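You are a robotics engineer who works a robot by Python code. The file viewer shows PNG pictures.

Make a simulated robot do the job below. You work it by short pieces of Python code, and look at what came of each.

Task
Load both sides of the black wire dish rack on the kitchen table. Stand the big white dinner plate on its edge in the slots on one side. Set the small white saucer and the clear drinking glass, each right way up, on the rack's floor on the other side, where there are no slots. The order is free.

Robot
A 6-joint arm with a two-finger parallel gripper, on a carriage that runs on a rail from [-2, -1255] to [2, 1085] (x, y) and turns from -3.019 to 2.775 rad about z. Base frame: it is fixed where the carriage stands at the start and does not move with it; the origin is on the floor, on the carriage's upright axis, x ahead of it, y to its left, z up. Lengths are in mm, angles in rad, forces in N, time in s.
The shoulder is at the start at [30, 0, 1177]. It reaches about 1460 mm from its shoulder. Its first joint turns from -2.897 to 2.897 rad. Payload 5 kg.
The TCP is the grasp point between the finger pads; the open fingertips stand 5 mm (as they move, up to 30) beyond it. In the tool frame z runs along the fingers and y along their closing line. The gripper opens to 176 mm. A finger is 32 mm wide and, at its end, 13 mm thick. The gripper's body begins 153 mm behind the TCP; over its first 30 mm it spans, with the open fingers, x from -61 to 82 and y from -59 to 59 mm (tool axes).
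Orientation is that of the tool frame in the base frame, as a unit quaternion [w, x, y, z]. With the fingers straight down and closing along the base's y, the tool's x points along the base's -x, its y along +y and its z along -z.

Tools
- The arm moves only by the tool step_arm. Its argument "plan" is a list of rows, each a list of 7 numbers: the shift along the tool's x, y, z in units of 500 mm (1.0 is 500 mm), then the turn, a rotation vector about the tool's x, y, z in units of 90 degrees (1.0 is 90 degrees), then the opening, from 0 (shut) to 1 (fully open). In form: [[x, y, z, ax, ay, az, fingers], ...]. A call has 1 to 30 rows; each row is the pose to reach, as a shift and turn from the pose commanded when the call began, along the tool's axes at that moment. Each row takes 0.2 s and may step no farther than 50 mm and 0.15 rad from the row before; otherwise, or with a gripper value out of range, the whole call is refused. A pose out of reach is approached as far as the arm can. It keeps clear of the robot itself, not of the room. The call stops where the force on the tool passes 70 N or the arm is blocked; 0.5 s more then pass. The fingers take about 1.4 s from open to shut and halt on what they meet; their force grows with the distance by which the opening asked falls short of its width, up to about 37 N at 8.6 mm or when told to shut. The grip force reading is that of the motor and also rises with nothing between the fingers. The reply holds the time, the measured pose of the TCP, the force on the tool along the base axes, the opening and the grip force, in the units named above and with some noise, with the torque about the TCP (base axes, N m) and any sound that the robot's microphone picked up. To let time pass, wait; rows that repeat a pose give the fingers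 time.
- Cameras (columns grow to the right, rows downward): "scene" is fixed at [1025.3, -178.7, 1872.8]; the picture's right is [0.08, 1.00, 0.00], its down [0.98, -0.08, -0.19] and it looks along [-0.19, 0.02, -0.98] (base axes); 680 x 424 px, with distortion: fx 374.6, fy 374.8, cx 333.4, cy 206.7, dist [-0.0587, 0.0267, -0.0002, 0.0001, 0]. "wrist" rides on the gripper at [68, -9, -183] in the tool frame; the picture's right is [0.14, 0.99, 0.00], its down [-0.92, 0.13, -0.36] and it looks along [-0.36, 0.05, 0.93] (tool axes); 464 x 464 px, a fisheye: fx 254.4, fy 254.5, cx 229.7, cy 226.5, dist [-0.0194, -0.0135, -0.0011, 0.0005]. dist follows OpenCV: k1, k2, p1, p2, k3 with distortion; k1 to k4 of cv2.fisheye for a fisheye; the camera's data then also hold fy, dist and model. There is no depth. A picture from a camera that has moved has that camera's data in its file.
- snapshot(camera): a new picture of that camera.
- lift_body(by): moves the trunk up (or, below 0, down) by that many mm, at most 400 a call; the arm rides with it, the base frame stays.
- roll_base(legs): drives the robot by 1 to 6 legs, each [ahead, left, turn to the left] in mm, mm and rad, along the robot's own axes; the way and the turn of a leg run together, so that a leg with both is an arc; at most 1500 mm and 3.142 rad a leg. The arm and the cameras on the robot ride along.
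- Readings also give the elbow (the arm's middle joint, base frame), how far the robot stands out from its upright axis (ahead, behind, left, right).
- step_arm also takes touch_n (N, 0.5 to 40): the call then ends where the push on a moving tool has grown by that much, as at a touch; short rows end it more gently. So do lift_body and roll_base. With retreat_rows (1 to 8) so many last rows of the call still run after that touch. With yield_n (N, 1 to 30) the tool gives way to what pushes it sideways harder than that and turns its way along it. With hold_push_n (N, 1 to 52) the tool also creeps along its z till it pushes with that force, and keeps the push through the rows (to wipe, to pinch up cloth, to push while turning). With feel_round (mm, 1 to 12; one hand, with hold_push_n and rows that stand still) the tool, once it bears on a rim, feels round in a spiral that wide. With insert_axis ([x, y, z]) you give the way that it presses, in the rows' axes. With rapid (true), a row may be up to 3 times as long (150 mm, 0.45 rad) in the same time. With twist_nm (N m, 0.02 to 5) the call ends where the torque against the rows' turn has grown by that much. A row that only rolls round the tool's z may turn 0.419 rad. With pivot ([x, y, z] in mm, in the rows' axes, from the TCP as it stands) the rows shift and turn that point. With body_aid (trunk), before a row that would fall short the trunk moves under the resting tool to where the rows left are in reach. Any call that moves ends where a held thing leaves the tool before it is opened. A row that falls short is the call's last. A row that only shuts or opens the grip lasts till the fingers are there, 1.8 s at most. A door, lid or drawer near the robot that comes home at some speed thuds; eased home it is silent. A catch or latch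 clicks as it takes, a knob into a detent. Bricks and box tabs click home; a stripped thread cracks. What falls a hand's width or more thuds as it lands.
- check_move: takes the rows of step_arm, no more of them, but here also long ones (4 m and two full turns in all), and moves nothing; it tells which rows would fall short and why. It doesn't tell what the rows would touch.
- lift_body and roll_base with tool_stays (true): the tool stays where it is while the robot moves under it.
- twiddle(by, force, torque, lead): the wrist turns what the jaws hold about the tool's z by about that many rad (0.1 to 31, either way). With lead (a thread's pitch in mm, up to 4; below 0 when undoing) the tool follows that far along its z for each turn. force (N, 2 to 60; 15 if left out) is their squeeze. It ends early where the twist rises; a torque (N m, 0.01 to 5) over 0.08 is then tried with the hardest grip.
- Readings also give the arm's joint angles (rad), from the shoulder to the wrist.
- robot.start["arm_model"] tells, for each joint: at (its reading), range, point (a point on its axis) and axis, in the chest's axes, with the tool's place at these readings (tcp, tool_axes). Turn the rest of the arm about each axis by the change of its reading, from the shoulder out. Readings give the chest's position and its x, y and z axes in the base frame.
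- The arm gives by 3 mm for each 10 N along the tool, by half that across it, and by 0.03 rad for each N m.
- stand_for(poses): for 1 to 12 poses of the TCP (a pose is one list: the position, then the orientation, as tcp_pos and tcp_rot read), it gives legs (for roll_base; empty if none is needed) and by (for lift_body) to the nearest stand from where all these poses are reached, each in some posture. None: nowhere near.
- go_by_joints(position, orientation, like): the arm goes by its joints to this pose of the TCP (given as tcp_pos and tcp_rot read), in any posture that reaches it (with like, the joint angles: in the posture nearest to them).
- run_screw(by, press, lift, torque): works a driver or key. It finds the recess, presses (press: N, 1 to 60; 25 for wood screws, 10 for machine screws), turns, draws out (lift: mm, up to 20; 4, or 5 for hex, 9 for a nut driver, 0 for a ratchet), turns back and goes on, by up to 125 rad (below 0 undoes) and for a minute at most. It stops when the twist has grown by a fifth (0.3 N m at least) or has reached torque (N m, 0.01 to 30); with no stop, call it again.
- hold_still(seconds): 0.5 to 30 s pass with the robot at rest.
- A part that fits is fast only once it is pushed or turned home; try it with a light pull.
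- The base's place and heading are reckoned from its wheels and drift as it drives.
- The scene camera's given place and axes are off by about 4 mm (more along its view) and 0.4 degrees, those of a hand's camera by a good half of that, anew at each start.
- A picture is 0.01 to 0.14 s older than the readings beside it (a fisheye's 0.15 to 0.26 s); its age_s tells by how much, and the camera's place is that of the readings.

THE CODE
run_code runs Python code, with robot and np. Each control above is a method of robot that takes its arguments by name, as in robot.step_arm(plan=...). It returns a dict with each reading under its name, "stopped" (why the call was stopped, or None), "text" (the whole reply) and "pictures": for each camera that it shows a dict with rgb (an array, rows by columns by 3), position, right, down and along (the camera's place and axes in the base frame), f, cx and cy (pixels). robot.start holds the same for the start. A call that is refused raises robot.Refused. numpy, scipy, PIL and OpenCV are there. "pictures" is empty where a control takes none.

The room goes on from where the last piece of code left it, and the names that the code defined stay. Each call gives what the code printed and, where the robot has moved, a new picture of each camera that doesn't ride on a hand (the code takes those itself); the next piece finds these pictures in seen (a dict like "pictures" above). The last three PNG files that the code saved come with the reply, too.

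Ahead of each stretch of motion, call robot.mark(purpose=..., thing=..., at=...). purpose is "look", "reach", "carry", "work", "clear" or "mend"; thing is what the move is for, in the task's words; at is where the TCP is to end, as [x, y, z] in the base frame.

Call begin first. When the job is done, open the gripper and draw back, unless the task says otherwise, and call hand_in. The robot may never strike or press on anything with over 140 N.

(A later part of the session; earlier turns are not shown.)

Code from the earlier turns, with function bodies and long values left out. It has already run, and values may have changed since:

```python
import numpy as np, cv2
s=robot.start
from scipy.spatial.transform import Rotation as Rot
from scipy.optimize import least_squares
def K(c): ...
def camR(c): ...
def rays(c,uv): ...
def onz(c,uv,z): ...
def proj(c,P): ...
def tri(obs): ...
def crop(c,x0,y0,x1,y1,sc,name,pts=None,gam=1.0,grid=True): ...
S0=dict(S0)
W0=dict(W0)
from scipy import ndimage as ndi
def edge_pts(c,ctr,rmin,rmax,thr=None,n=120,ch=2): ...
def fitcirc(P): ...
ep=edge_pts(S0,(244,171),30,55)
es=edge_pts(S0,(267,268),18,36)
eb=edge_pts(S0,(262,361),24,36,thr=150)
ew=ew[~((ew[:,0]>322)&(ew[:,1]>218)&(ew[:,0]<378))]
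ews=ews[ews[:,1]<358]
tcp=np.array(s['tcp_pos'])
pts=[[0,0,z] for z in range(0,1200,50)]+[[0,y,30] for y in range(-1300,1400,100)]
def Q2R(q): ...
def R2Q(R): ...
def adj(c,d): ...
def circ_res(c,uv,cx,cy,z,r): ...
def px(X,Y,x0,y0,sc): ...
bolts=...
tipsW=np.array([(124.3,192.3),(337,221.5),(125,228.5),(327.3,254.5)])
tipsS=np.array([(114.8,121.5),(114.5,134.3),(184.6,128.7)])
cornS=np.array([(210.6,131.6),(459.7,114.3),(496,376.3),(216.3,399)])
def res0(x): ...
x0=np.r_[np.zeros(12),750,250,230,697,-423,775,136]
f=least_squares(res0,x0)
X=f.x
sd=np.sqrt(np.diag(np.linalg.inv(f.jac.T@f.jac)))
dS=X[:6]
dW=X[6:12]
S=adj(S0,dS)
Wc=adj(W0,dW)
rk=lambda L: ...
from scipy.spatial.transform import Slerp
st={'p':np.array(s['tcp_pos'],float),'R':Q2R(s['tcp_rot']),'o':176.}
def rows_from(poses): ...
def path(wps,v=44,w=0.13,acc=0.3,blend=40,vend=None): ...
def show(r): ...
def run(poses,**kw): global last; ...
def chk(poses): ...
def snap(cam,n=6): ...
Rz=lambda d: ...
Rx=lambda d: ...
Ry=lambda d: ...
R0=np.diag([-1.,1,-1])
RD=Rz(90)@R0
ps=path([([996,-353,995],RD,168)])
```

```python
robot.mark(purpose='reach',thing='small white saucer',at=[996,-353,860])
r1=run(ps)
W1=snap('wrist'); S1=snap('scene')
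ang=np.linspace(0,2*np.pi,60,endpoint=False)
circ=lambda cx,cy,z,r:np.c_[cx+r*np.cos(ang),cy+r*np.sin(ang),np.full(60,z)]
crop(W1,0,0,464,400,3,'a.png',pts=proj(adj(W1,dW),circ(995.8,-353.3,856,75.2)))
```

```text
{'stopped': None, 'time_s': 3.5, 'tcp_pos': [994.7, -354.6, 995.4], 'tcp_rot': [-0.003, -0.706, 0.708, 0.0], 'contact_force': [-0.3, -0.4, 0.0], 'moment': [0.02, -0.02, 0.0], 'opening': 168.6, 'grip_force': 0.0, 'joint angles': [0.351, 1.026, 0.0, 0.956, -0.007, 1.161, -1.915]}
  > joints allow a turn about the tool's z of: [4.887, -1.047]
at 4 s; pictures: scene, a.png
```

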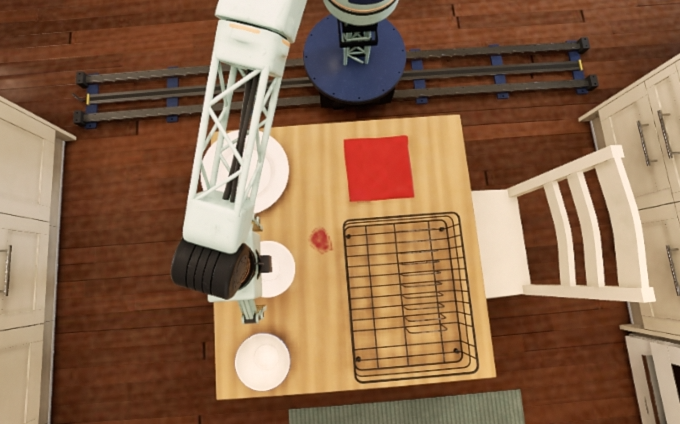

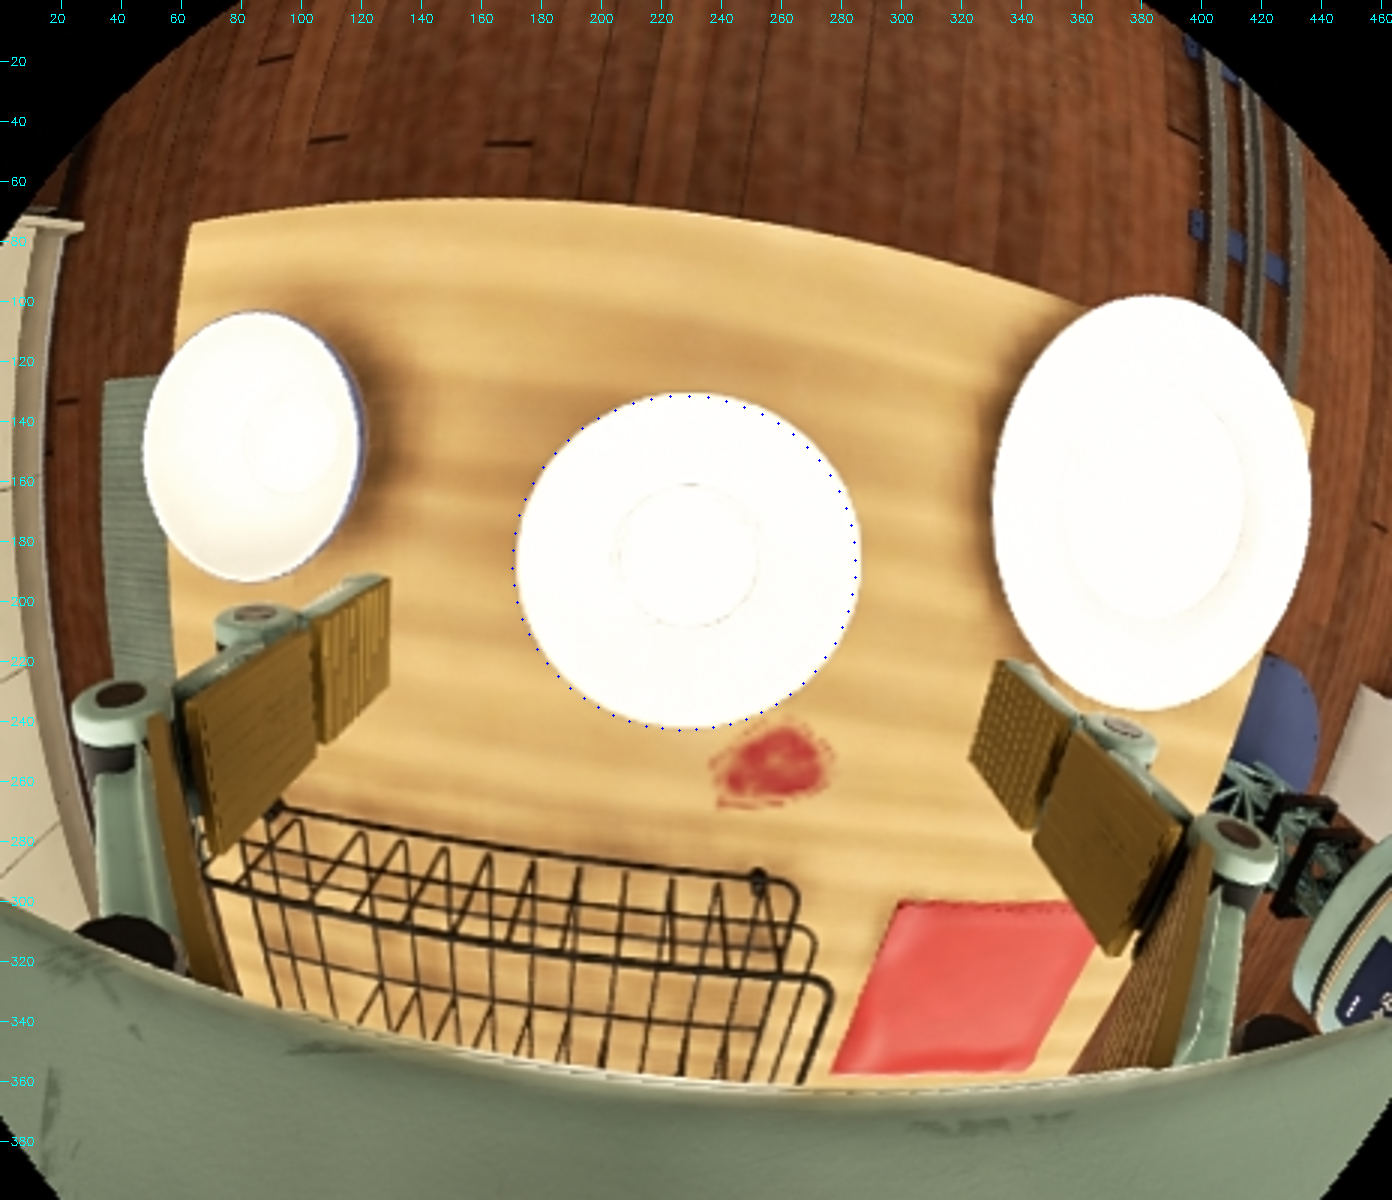

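```python
ep1=edge_pts(W1,(384,166),30,85,thr=215); es1=edge_pts(W1,(229,186),30,75,thr=215)
def res1(x):
    S=adj(S0,x[:6]);Wa=adj(W0,x[6:12]);Wb=adj(W1,x[6:12]+x[23:29]); zt=x[12]
    r=[res0(x[:19]),x[23:26]/.5,x[26:29]/.1]
    r.append(circ_res(Wb,ep1,*x[15:19])/2)
    r+= [circ_res(Wb,es1,*x[19:23])/2,circ_res(S,es,*x[19:23])/2,circ_res(Wa,ews,*x[19:23])/3]
    C=onz(S,cornS,zt)
    r.append((proj(Wb,C[[0,3]])-[px(1314,409,0,0,3),px(191,224,0,0,3)]).ravel())
    return np.concatenate(r)
f=least_squares(res1,np.r_[X[:19],996,-353,856,75,np.zeros(6)],loss='soft_l1'); X1=f.x; sd=np.sqrt(np.diag(np.linalg.inv(f.jac.T@f.jac)))
print(X1,sd,f.cost,sep='\n')
dS=X1[:6];dW=X1[6:12]; S=adj(S0,dS); Wb=adj(W1,dW+X1[23:29])
crop(W1,60,255,290,370,7,'a.png')
crop(W1,165,120,295,250,7,'b.png',gam=12)
crop(W1,320,90,450,245,7,'c.png',gam=20)
```

```text
[  -1.81   -0.02    8.18   -0.52   -0.01   -0.39    1.     -3.26   -0.09    0.03    0.1     0.07  745.46  257.83  230.83  696.07 -424.97  774.49  134.76
  993.94 -354.85  858.28   74.84   -0.15    0.06    0.01   -0.03   -0.      0.02]
[2.61 2.84 2.72 0.15 0.12 0.13 0.84 0.78 0.97 0.16 0.16 0.14 2.7  5.75 1.16 0.7  0.67 1.99 0.42 0.89 0.89 1.86 0.4  0.52 0.49 0.48 0.1  0.09 0.09]
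8.943363353186776
at 4 s; pictures: a.png, b.png, c.png
```

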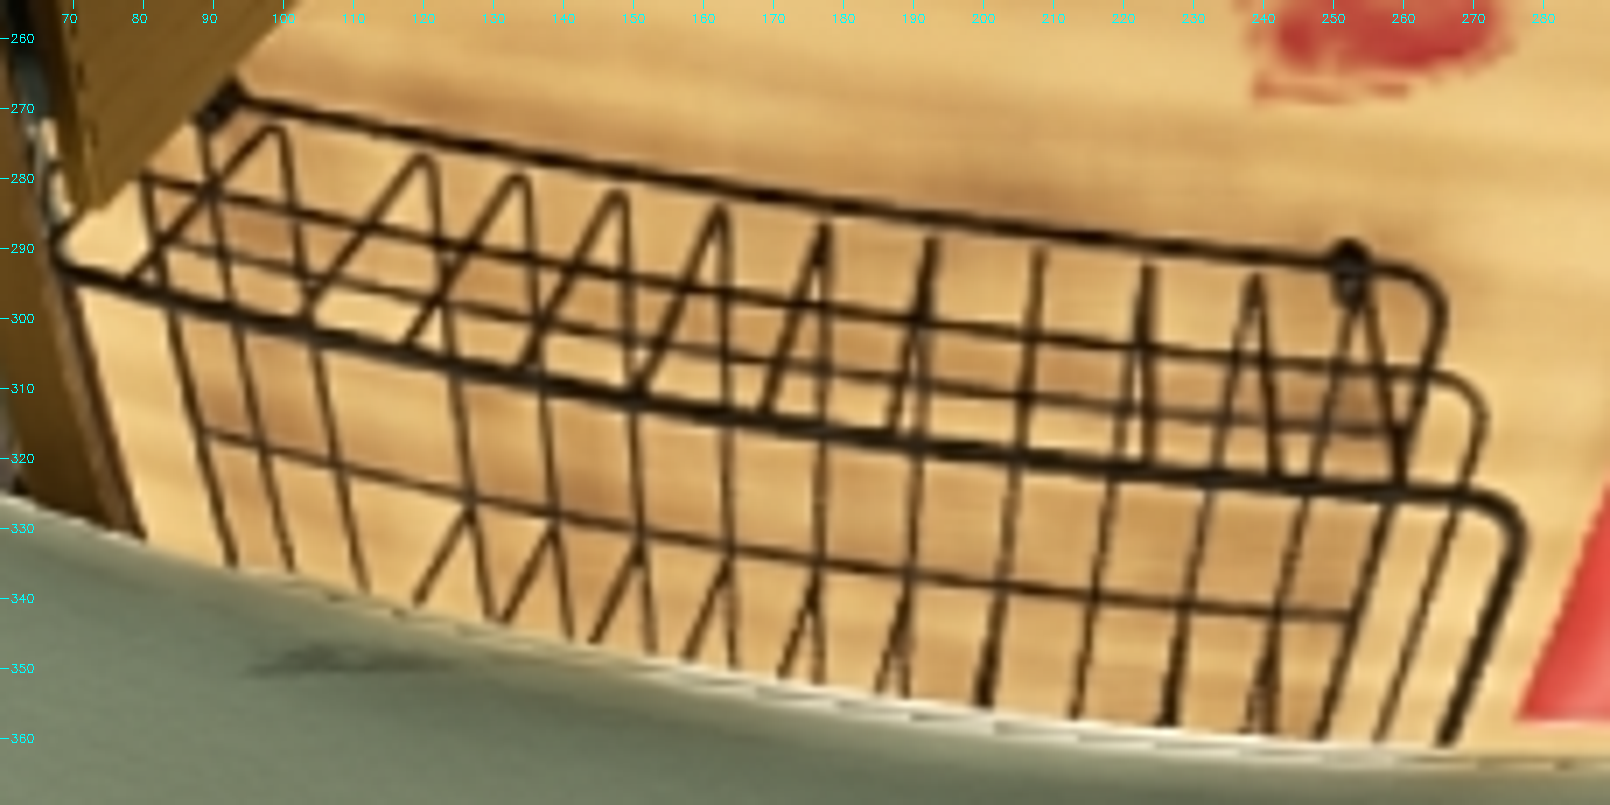

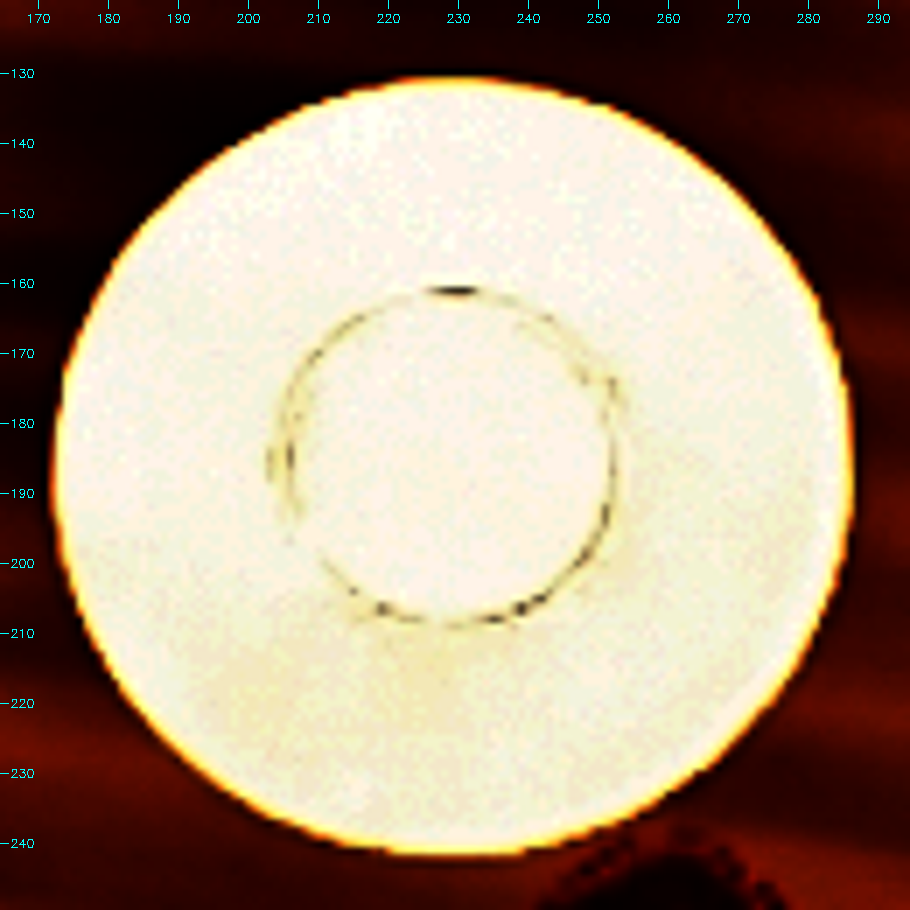

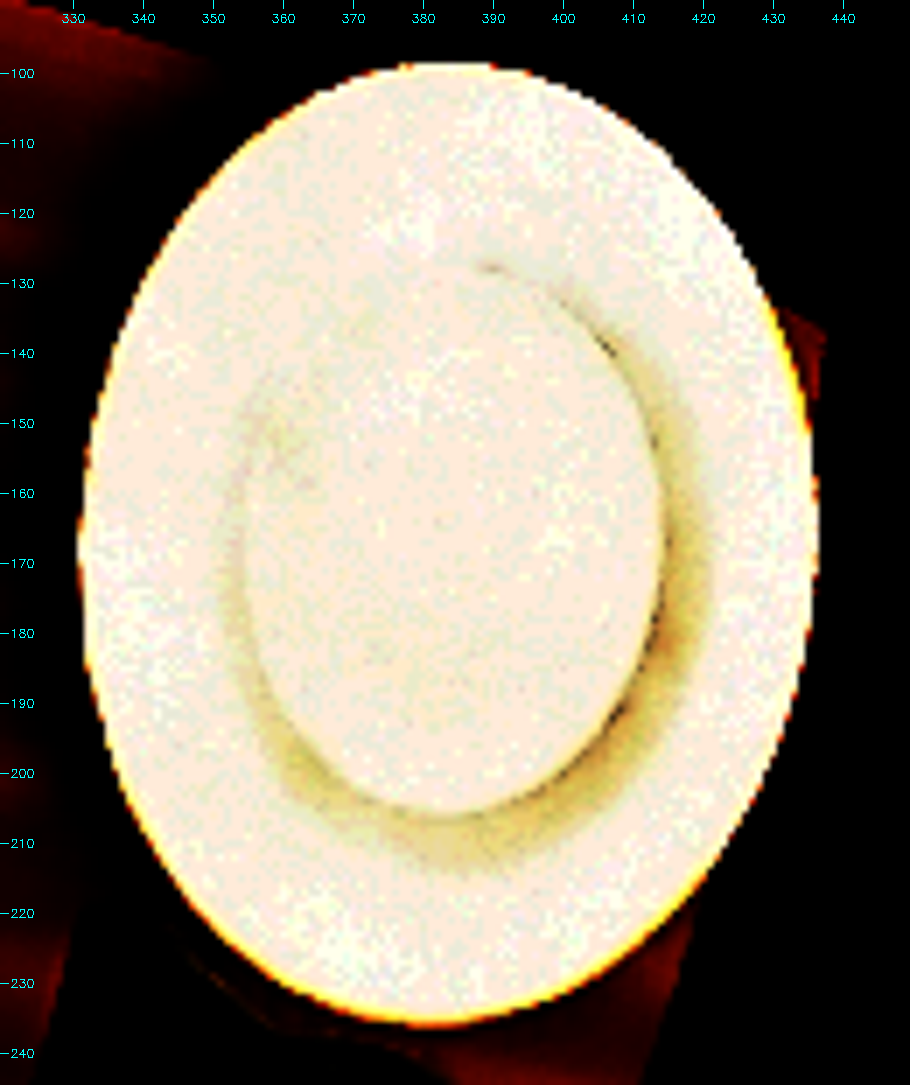

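```python
wk=lambda a,b:px(a,b,60,255,7); sk=lambda a,b:px(a,b,330,200,7)
for n,a,b in [('L2 x wire9',(526,891),(468,497)),('L2 near end',(449,165),(1353,617)),('L2 far end',(550,1162),(203,431)),('L1 near end',(249,182),(1408,432)),('L2 w10',(536,1016),(337,466)),('foot',(130,255),(1349,254))]:
    print(n,tri([(S,sk(*a)),(Wb,wk(*b))]))
sin_=np.array([px(a,b,165,120,7) for a,b in [(452,290),(318,352),(290,455),(353,591),(382,609),(521,608),(585,557),(607,510),(613,460),(455,625)]])
for z in (835,840,845,850,855): print('saucer inner',z,np.array(fitcirc(onz(Wb,sin_,z))))
pin=np.array([px(a,b,320,90,7) for a,b in [(490,267),(606,345),(654,440),(667,540),(655,630),(617,714),(560,772),(440,818),(330,778),(262,680),(243,550)]])
for z in (745,750,755,760,765): print('plate well',z,np.array(fitcirc(onz(Wb,pin,z))))
pin2=np.array([px(a,b,320,90,7) for a,b in [(690,440),(712,560),(690,690),(620,800),(470,876),(350,840),(290,790),(235,690),(216,560)]])
for z in (755,760,765,770,775): print('plate rim inner',z,np.array(fitcirc(onz(Wb,pin2,z))))
```

```text
L2 x wire9 (array([1187.6,   10.8,  765.5]), [array([-0.1,  0.6]), array([0.7, 0.3])])
L2 near end (array([888.75,  10.5 , 765.54]), [array([0.1, 0.3]), array([0.4, 0. ])])
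L2 far end (array([1292.27,    9.56,  766.13]), [array([-0.1,  0.3]), array([0.3, 0.2])])
L1 near end (array([888.66, -74.83, 765.72]), [array([0., 0.]), array([ 0., -0.])])
L2 w10 (array([1236.53,    9.39,  766.62]), [array([-0.2,  0.7]), array([0.7, 0.3])])
foot (array([ 914.31, -126.5 ,  746.34]), [array([0.1, 0.2]), array([0.3, 0. ])])
saucer inner 835 [ 994.35 -354.63   32.99    0.73]
saucer inner 840 [ 994.49 -355.65   32.5     0.72]
saucer inner 845 [ 994.64 -356.67   32.02    0.71]
saucer inner 850 [ 994.78 -357.69   31.54    0.7 ]
saucer inner 855 [ 994.92 -358.71   31.06    0.69]
plate well 745 [ 688.24 -425.19   80.65    0.62]
plate well 750 [ 691.89 -425.18   79.72    0.61]
plate well 755 [ 695.54 -425.18   78.79    0.61]
plate well 760 [ 699.19 -425.17   77.86    0.6 ]
plate well 765 [ 702.84 -425.16   76.93    0.59]
plate rim inner 755 [ 687.07 -421.47   91.95    1.44]
plate rim inner 760 [ 690.81 -421.51   90.86    1.43]
plate rim inner 765 [ 694.56 -421.55   89.77    1.41]
plate rim inner 770 [ 698.31 -421.58   88.69    1.39]
plate rim inner 775 [ 702.06 -421.62   87.6     1.38]
at 4 s; pictures: none, as the robot has not moved
```

```python
names='cx cy yaw a0 b0 z0 a1 b1 z1 a2 b2 z2 x0 dx xa xb zf bf y1 y2 y3 ya yb yat ybt zd'.split()
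rp0=np.array([1090.5,13,0.1,202,152,765,206,155,815,210,158,865,-176,30.3,146,176,768,150,-88,-3,100,0,100,3,97,830.])
def rack_segs(v):
    d=dict(zip(names,v)); L=[]
    for k in '012':
        a,b,z=d['a'+k],d['b'+k],d['z'+k]
        for sg in(-1,1):
            L.append(([-a+25,sg*b,z],[a-25,sg*b,z],30)); L.append(([sg*a,-b+25,z],[sg*a,b-25,z],24))
    xs=[d['x0']+i*d['dx'] for i in range(10)]
    for x in xs+[d['xa'],d['xb']]:
        L.append(([x,-d['bf']+12,d['zf']],[x,d['bf']-12,d['zf']],20))
        for sg in(-1,1): L.append(([x,sg*d['bf'],d['zf']+10],[x,sg*d['b2'],d['z2']-6],6))
    for k in '123': L.append(([-d['a0']+5,d['y'+k],d['z0']],[d['a0']-5,d['y'+k],d['z0']],30))
    for x in xs:
        L.append(([x,d['ya'],d['zf']+8],[x,d['yat'],d['zd']-8],5));L.append(([x,d['yb'],d['zf']+8],[x,d['ybt'],d['zd']-8],5));L.append(([x,d['yat']+10,d['zd']],[x,d['ybt']-10,d['zd']],8))
    R=Rz(d['yaw']); c=np.array([d['cx'],d['cy'],0])
    P=np.concatenate([np.linspace(a,b,n) for a,b,n in L])@R.T+c
    T=np.concatenate([np.tile((np.array(b)-a)/np.linalg.norm(np.array(b)-a),(n,1)) for a,b,n in L])@R.T
    return P,T
def ridge(c,P,T,rad,mask=None):
    g=c['rgb'][:,:,0].astype(float); uv=proj(c,P); t=proj(c,P+T)-uv; t/=np.linalg.norm(t,axis=1,keepdims=True); n=np.c_[-t[:,1],t[:,0]]
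    ss=np.arange(-rad,rad+.01,.1)
    pr=sum(ndi.map_coordinates(g,[uv[:,1,None]+k*t[:,1,None]+n[:,1,None]*ss,uv[:,0,None]+k*t[:,0,None]+n[:,0,None]*ss],order=3) for k in(-1,0,1))/3
    i=pr.argmin(1); m=pr.min(1); ok=(np.minimum(pr[:,0],pr[:,-1])-m>35)&(m<150)
    if mask is not None: ok&=mask(uv)
    return np.where(ok)[0],(uv+n*ss[i][:,None])[ok],n[ok]
def fit_rack(cams,rp,rads=(3,2.5,2,2)):
    for rad in rads:
        P,T=rack_segs(rp); ob=[ridge(c,P,T,rad*k,m) for c,k,m in cams]
        def rr(v):
            P,_=rack_segs(v)
            return np.concatenate([((proj(c[0],P[i])-uv)*n).sum(1)/.3 for c,(i,uv,n) in zip(cams,ob)]+[(v-rp0)/10])
        f=least_squares(rr,rp,loss='cauchy'); rp=f.x
    print({n:round(float(v),1) for n,v in zip(names,rp)},[len(o[0]) for o in ob]); return rp
mW=lambda uv:(uv[:,0]>75)&(uv[:,1]<330+(uv[:,0]-75)*.16)
rp=fit_rack([(S,1,None),(Wb,1.3,mW)],rp0)
P,T=rack_segs(rp)
crop(W1,60,255,290,370,7,'a.png',pts=proj(Wb,P)); crop(S0,330,200,500,395,7,'b.png',pts=proj(S,P))
```

```text
{'cx': 1090.0, 'cy': 12.9, 'yaw': -0.0, 'a0': 201.6, 'b0': 151.9, 'z0': 766.7, 'a1': 204.9, 'b1': 154.7, 'z1': 820.5, 'a2': 206.9, 'b2': 156.5, 'z2': 868.8, 'x0': -174.5, 'dx': 29.9, 'xa': 144.2, 'xb': 173.9, 'zf': 773.2, 'bf': 152.9, 'y1': -88.3, 'y2': -3.5, 'y3': 98.9, 'ya': -7.6, 'yb': 96.3, 'yat': 17.6, 'ybt': 121.4, 'zd': 772.7} [893, 402]
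at 4 s; pictures: a.png, b.png
```

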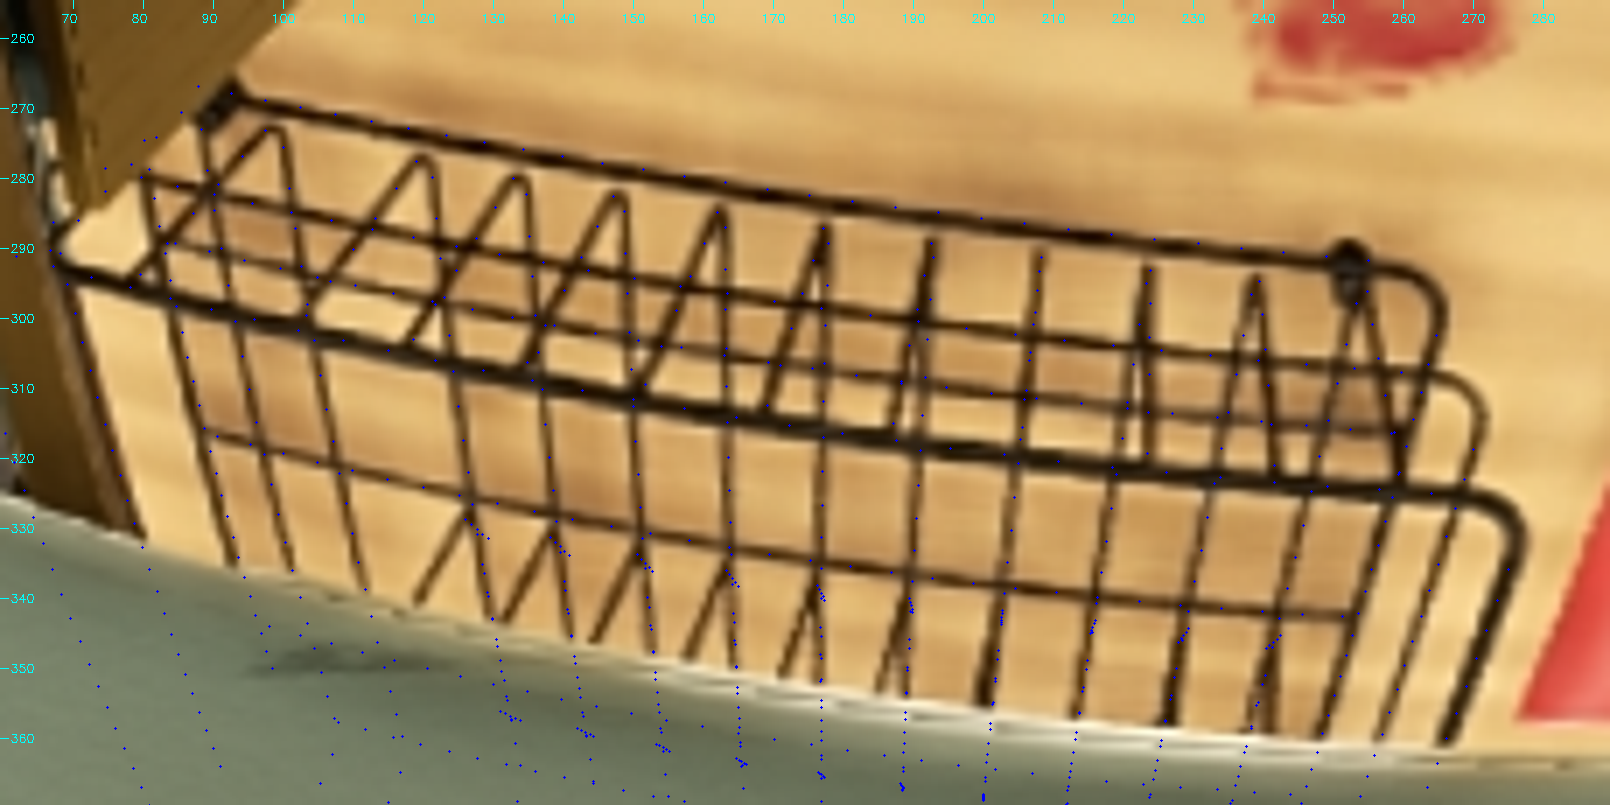

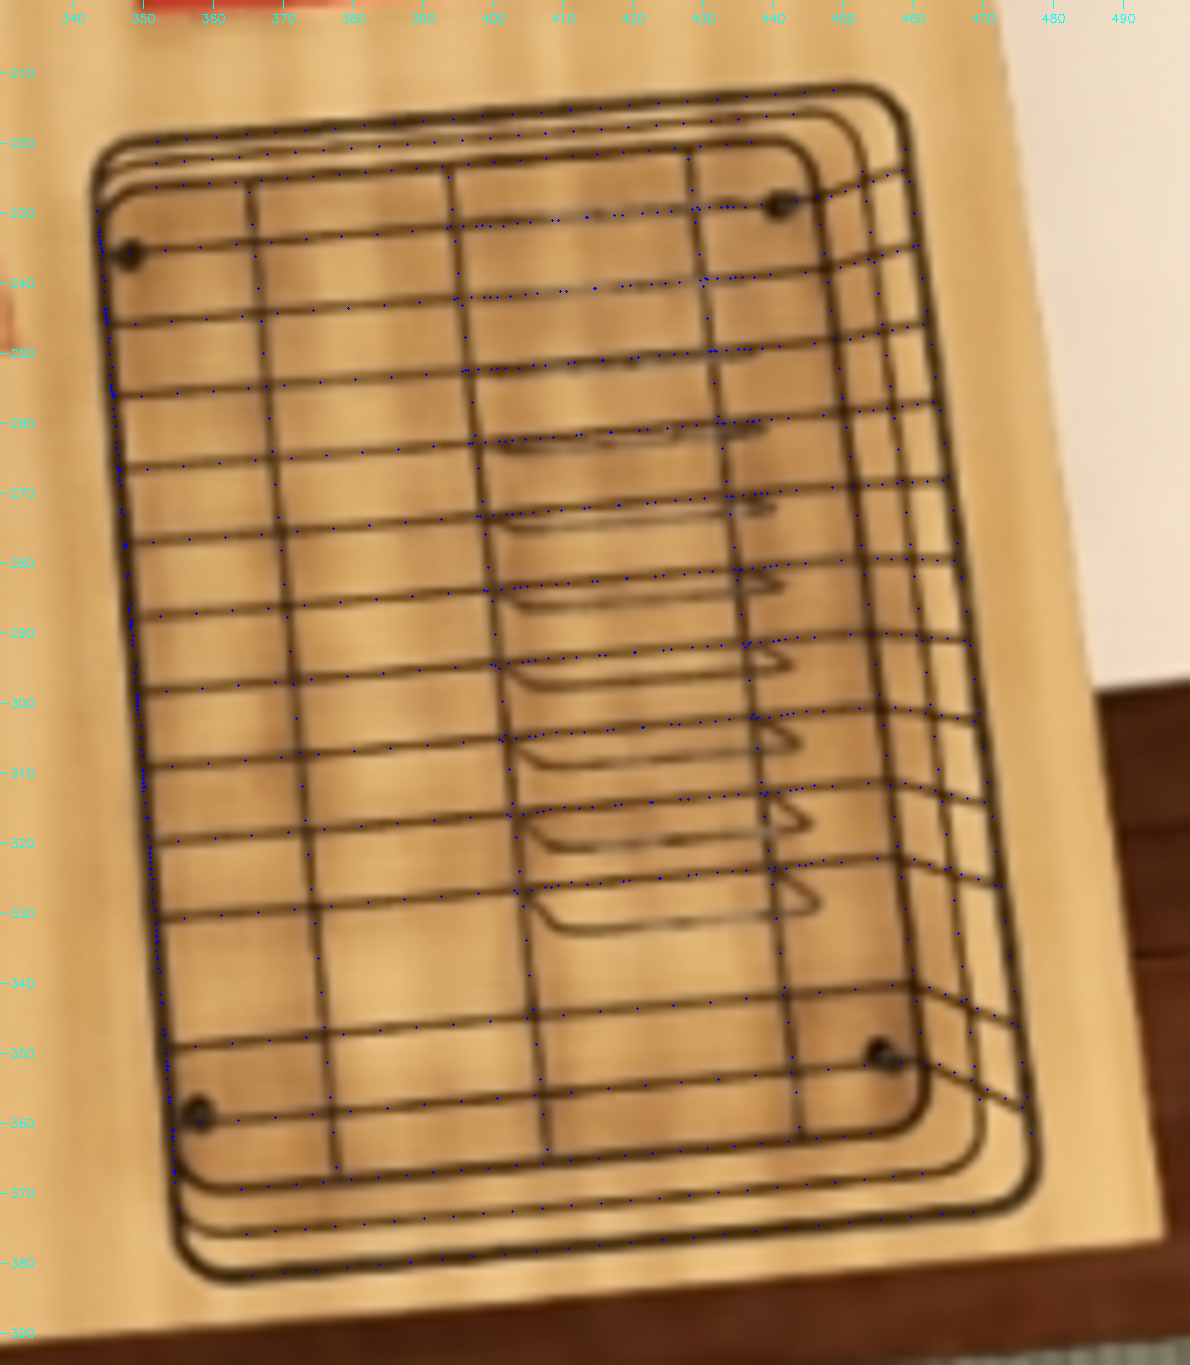

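```python
def onx(c,uv,x):
    d=rays(c,uv); p=np.array(c['position']); return p+d*((x-p[0])/d[:,0])[:,None]
print(onx(S,[sk(*a) for a in [(527,892),(553,925),(575,931),(690,922),(800,913),(818,903),(778,869)]],1185.5))
print(onx(Wb,[wk(*a) for a in [(468,512),(440,562),(416,602)]],1185.5))
rp0=rp.copy(); rp0[-5:]=[-3.5,99,-3.5,99,845]; rp0[names.index('zf')]=770
rp=fit_rack([(S,1,None),(Wb,1.3,mW)],rp0,rads=(2,2,1.8))
P,T=rack_segs(rp)
crop(W1,60,255,290,370,7,'a.png',pts=proj(Wb,P)); crop(S0,330,200,500,395,7,'b.png',pts=proj(S,P))
```

```text
[[1185.5    10.58  771.8 ]
 [1185.5     4.09  857.11]
 [1185.5     8.73  874.44]
 [1185.5    50.58  876.87]
 [1185.5    90.74  878.69]
 [1185.5   102.9   860.44]
 [1185.5   113.92  769.29]]
[[1185.5     6.92  775.82]
 [1185.5     2.69  804.93]
 [1185.5    -1.78  828.09]]
{'cx': 1089.9, 'cy': 12.9, 'yaw': -0.0, 'a0': 201.7, 'b0': 152.0, 'z0': 766.6, 'a1': 205.0, 'b1': 154.7, 'z1': 820.4, 'a2': 206.9, 'b2': 156.5, 'z2': 868.8, 'x0': -174.4, 'dx': 29.9, 'xa': 144.2, 'xb': 174.0, 'zf': 773.3, 'bf': 152.9, 'y1': -88.2, 'y2': -3.5, 'y3': 98.9, 'ya': -13.9, 'yb': 90.2, 'yat': 35.4, 'ybt': 137.5, 'zd': 771.5} [903, 414]
at 4 s; pictures: a.png, b.png
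```

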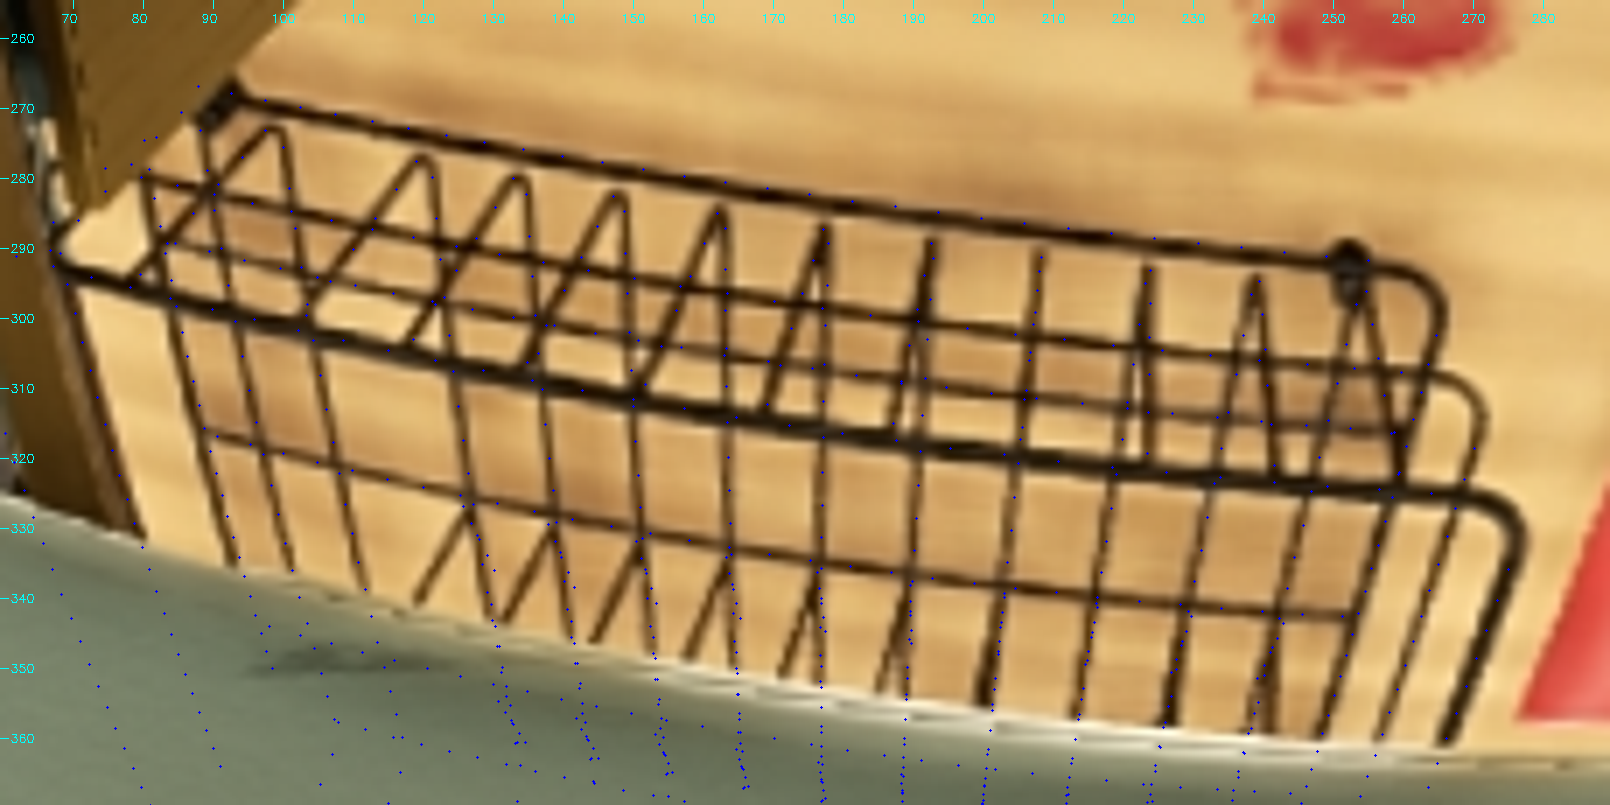

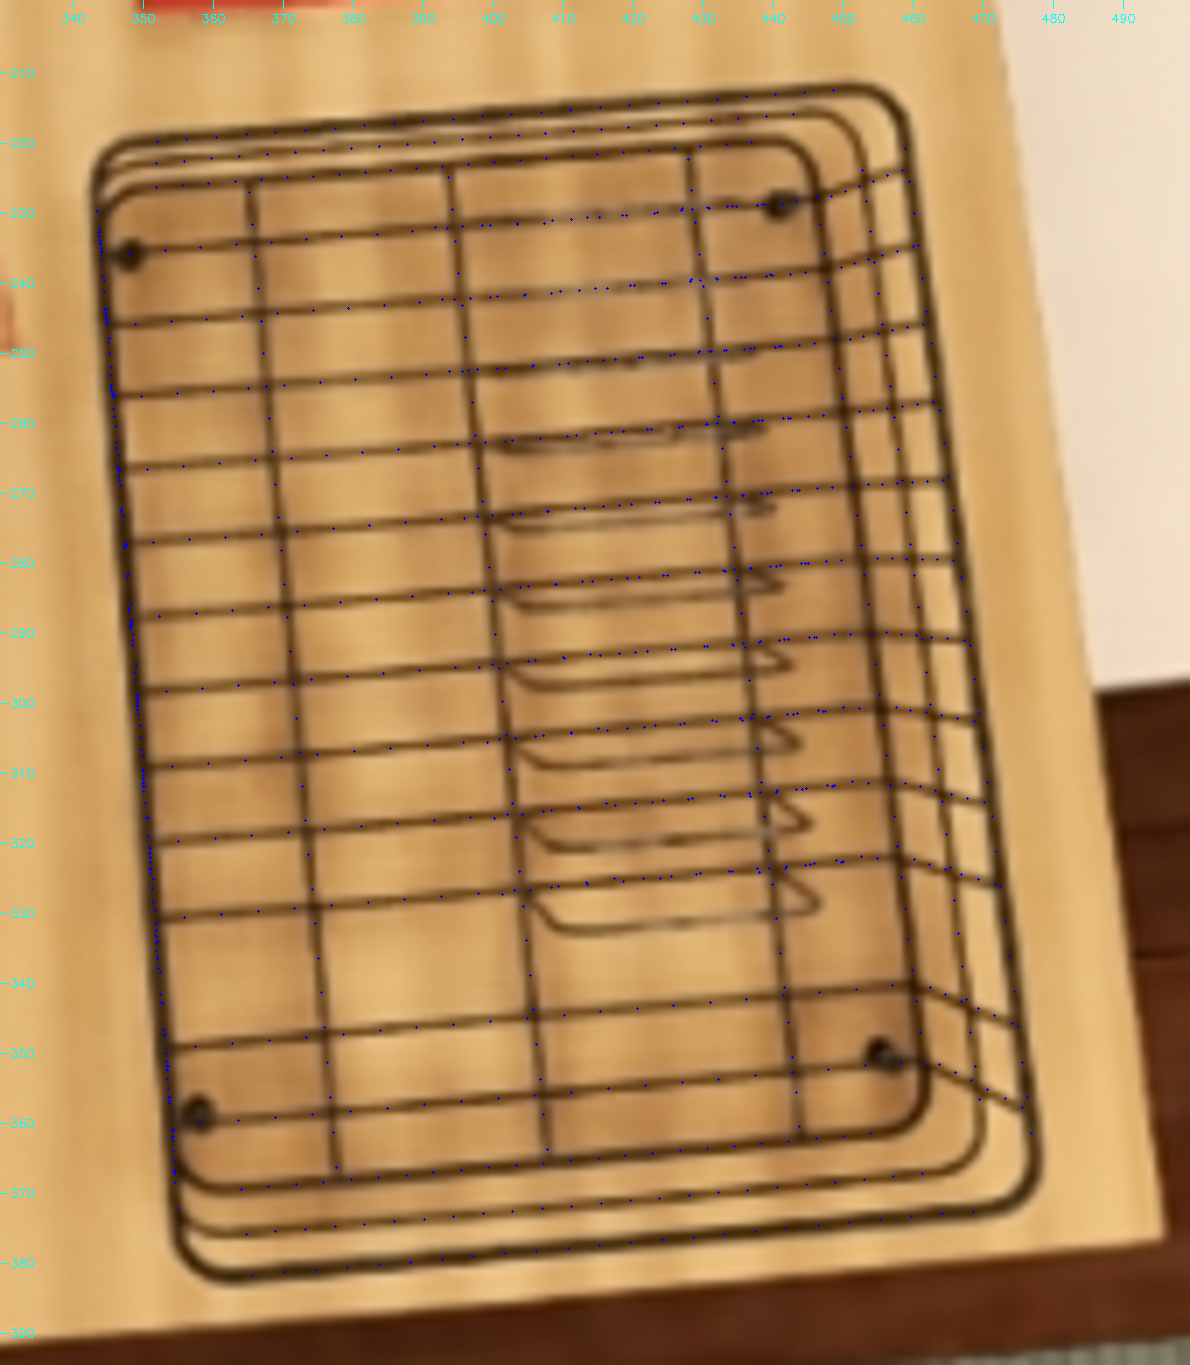

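```python
def plane(c,a,b):
    d=rays(c,[a,b]); n=np.cross(d[0],d[1]); n/=np.linalg.norm(n); return n,n@c['position']
for sa,sb,wa,wb in [((527,892),(556,926),(470,510),(416,602)),((519,816),(547,845),(553,530),(500,624)),((511,739),(538,764),(638,548),(592,642))]:
    n1,d1=plane(S,sk(*sa),sk(*sb)); n2,d2=plane(Wb,wk(*wa),wk(*wb))
    out=[]
    for q in (sa,sb):
        d=rays(S,sk(*q))[0]; out.append(S['position']+d*(d2-n2@S['position'])/(n2@d))
    print(out)
# legs in wrist picture only: the planes all hold the same direction
legs=[((470,510),(416,602)),((553,530),(500,624)),((638,548),(592,642)),((726,564),(685,660)),((814,580),(780,676)),((906,596),(880,692))]
N=np.array([plane(Wb,wk(*a),wk(*b))[0] for a,b in legs]); v=np.linalg.svd(N)[2][-1]; print(v/v[2])
crop(W1,150,325,260,365,14,'a.png'); crop(S0,385,220,455,340,12,'b.png'); crop(W0,405,295,464,350,16,'c.png')
```

```text
[array([1186.71,   12.01,  763.61]), array([1191.7 ,   11.74,  821.44])]
[array([1156.18,   11.39,  766.41]), array([1162.06,   12.56,  815.48])]
[array([1126.02,   12.42,  760.05]), array([1131.4 ,   12.59,  813.85])]
[ 0.07 -0.07  1.  ]
at 4 s; pictures: a.png, b.png, c.png
```

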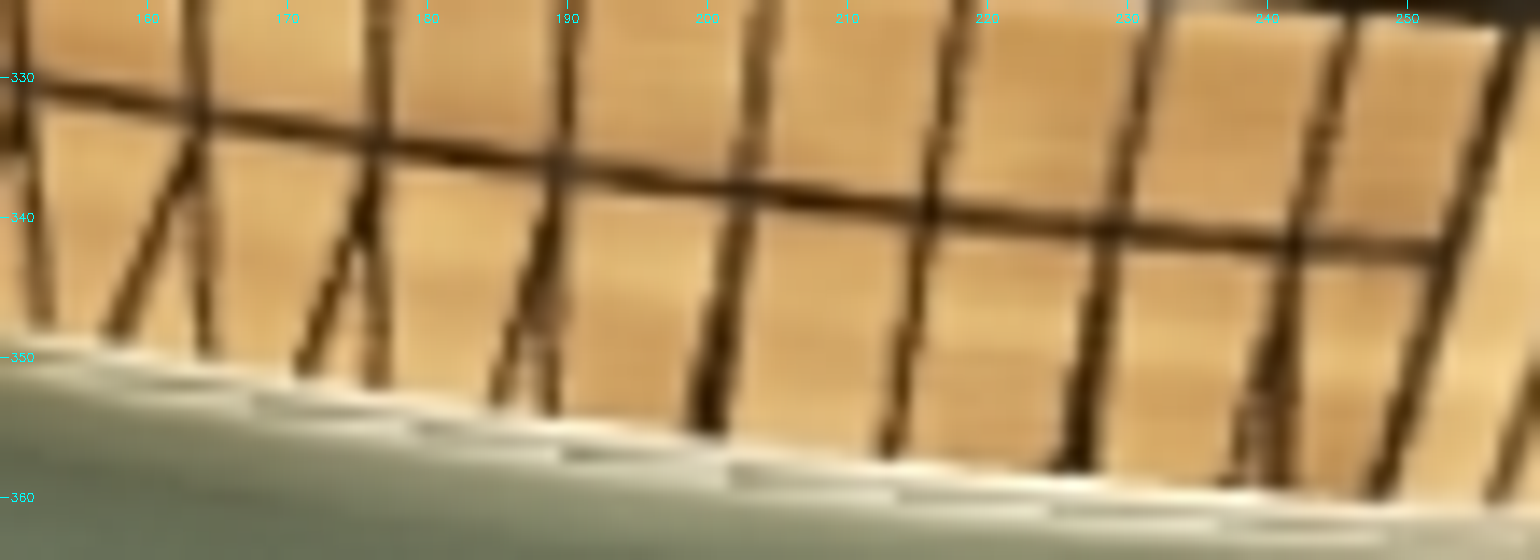

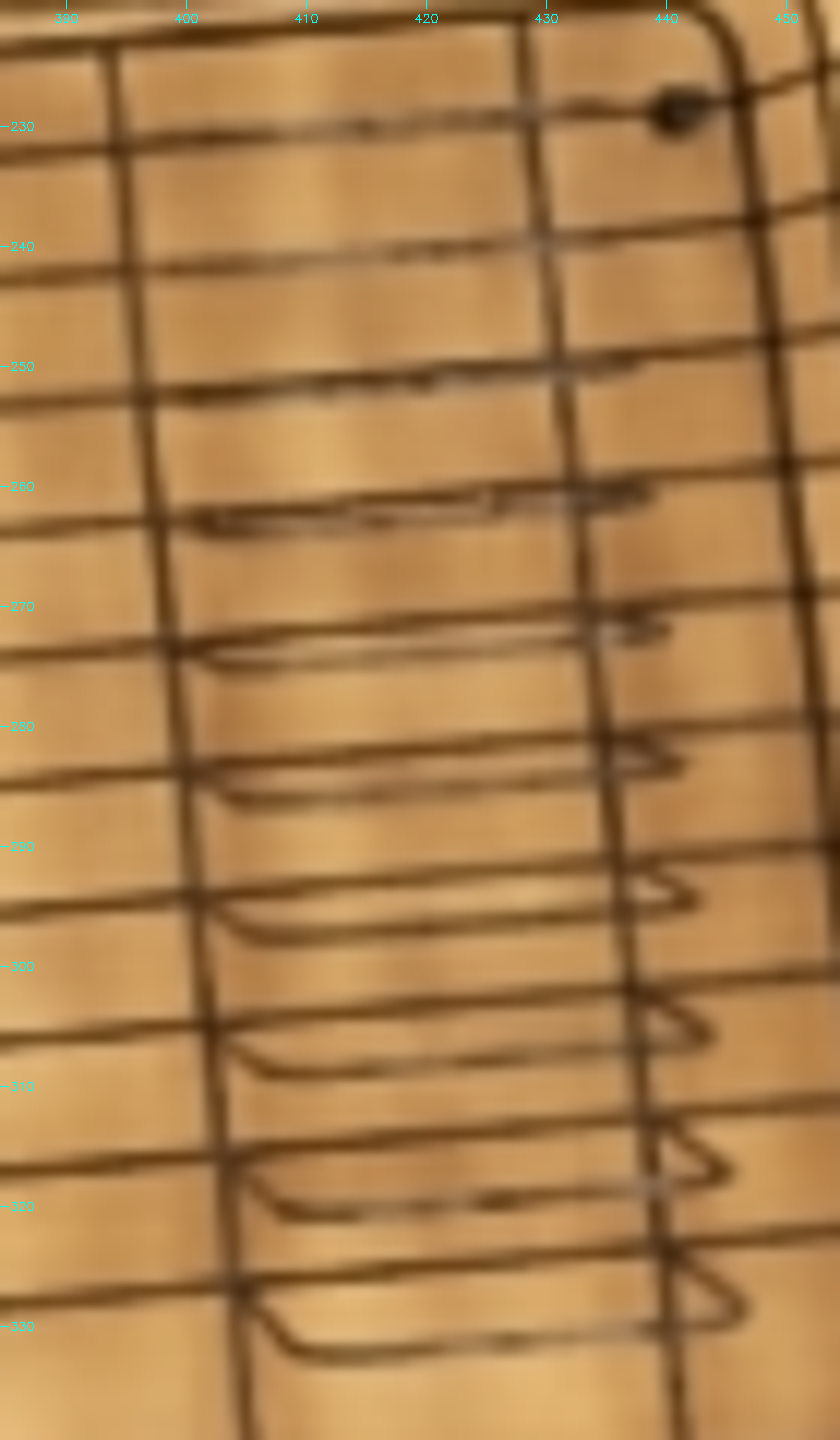

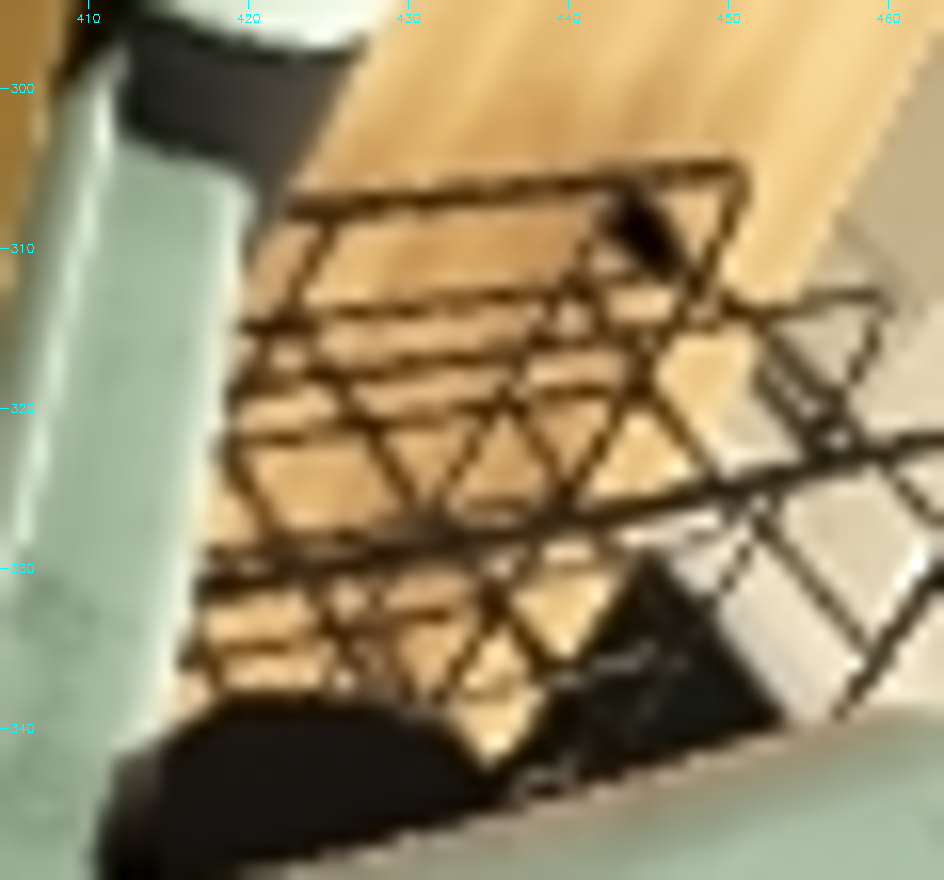

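```python
names='cx cy yaw a0 b0 z0 a1 b1 z1 a2 b2 z2 x0 dx xa xb zf bf y1 y2 y3 ya yb yat ybt zd ln'.split()
def rack_segs(v):
    d=dict(zip(names,v)); L=[]
    for k in '012':
        a,b,z=d['a'+k],d['b'+k],d['z'+k]
        for sg in(-1,1):
            L.append(([-a+25,sg*b,z],[a-25,sg*b,z],30)); L.append(([sg*a,-b+25,z],[sg*a,b-25,z],24))
    xs=[d['x0']+i*d['dx'] for i in range(10)]
    for x in xs+[d['xa'],d['xb']]:
        L.append(([x,-d['bf']+12,d['zf']],[x,d['bf']-12,d['zf']],20))
        for sg in(-1,1): L.append(([x,sg*d['bf'],d['zf']+10],[x,sg*d['b2'],d['z2']-6],6))
    for k in '123': L.append(([-d['a0']+5,d['y'+k],d['z0']],[d['a0']-5,d['y'+k],d['z0']],30))
    for x in xs:
        l=d['ln']
        L.append(([x+l*.3,d['ya'],d['zf']+20],[x+l*.85,d['yat'],d['zd']-10],5));L.append(([x+l*.3,d['yb'],d['zf']+20],[x+l*.85,d['ybt'],d['zd']-10],5));L.append(([x+l,d['yat']+12,d['zd']],[x+l,d['ybt']-12,d['zd']],8))
    R=Rz(d['yaw']); c=np.array([d['cx'],d['cy'],0])
    P=np.concatenate([np.linspace(a,b,n) for a,b,n in L])@R.T+c
    T=np.concatenate([np.tile((np.array(b)-a)/np.linalg.norm(np.array(b)-a),(n,1)) for a,b,n in L])@R.T
    return P,T
def fit_rack(cams,rp,rads=(2,2,1.8)):
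    for rad in rads:
        P,T=rack_segs(rp); ob=[ridge(c,P,T,rad*k,m) for c,k,m in cams]
        def rr(dv):
            v=rp+dv;P,_=rack_segs(v)
            return np.concatenate([((proj(c[0],P[i])-uv)*n).sum(1)/.3 for c,(i,uv,n) in zip(cams,ob)]+[(v-rp0)/5])
        f=least_squares(rr,np.zeros(len(rp)),loss='cauchy',diff_step=None); rp=rp+f.x
    print({n:round(float(v),1) for n,v in zip(names,rp)},[len(o[0]) for o in ob]); return rp
rp0=np.r_[rp[:21],-1,100,-1,100,838,6.]; rp0[16]=770
rp=fit_rack([(S,1,None),(Wb,1.3,mW)],rp0)
P,T=rack_segs(rp)
crop(W1,60,255,290,370,7,'a.png',pts=proj(Wb,P)); crop(S0,385,220,455,340,12,'b.png',pts=proj(S,P))
def toolcam(c,r):
    R=Q2R(r['tcp_rot']); c=adj(c,dW); c2=dict(c); c2['position']=R.T@(c['position']-r['tcp_pos'])
    for k in('right','down','along'): c2[k]=R.T@c[k]
    return c2
WT=toolcam(W0,s)
print(onx(WT,tipsW[:2],16),onx(WT,tipsW[2:],-16))
t1=[px(a,b,0,0,3) for a,b in [(388,578),(998,661),(389,686),(970,758)]]
def ony(c,uv,y):
    d=rays(c,uv); p=np.array(c['position']); return p+d*((y-p[1])/d[:,1])[:,None]
print(ony(WT,t1,np.array([-1,1,-1,1])*168.6/2))
print('pad root',ony(WT,[px(a,b,0,0,3) for a,b in [(312,622),(1070,712),(322,745),(1028,828)]],np.array([-1,1,-1,1])*168.6/2))
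print('mid pad root',ony(WT,[px(a,b,0,0,3) for a,b in [(197,700),(1172,822),(217,855),(1103,950)]],np.array([-1,1,-1,1])*168.6/2))
```

```text
{'cx': 1089.9, 'cy': 12.9, 'yaw': -0.1, 'a0': 201.7, 'b0': 152.0, 'z0': 766.6, 'a1': 205.0, 'b1': 154.7, 'z1': 820.4, 'a2': 206.9, 'b2': 156.5, 'z2': 868.8, 'x0': -174.6, 'dx': 29.9, 'xa': 144.4, 'xb': 174.1, 'zf': 772.7, 'bf': 152.9, 'y1': -88.2, 'y2': -3.5, 'y3': 98.9, 'ya': -7.2, 'yb': 100.3, 'yat': -2.6, 'ybt': 107.6, 'zd': 846.1, 'ln': 5.7} [849, 383]
[[ 16.   -88.2    4.87]
 [ 16.    86.29   1.94]] [[-16.   -88.14   6.23]
 [-16.    87.96   4.94]]
[[ 16.4  -84.3    5.24]
 [ 15.1   84.3    7.67]
 [-15.26 -84.3    6.48]
 [-15.47  84.3    7.68]]
pad root [[ 18.24 -84.3  -40.72]
 [ 18.71  84.3  -36.73]
 [-11.85 -84.3  -38.81]
 [-12.85  84.3  -35.96]]
mid pad root [[ 19.09 -84.3  -85.94]
 [ 17.33  84.3  -83.95]
 [-10.27 -84.3  -87.64]
 [-14.31  84.3  -81.58]]
at 4 s; pictures: a.png, b.png
```

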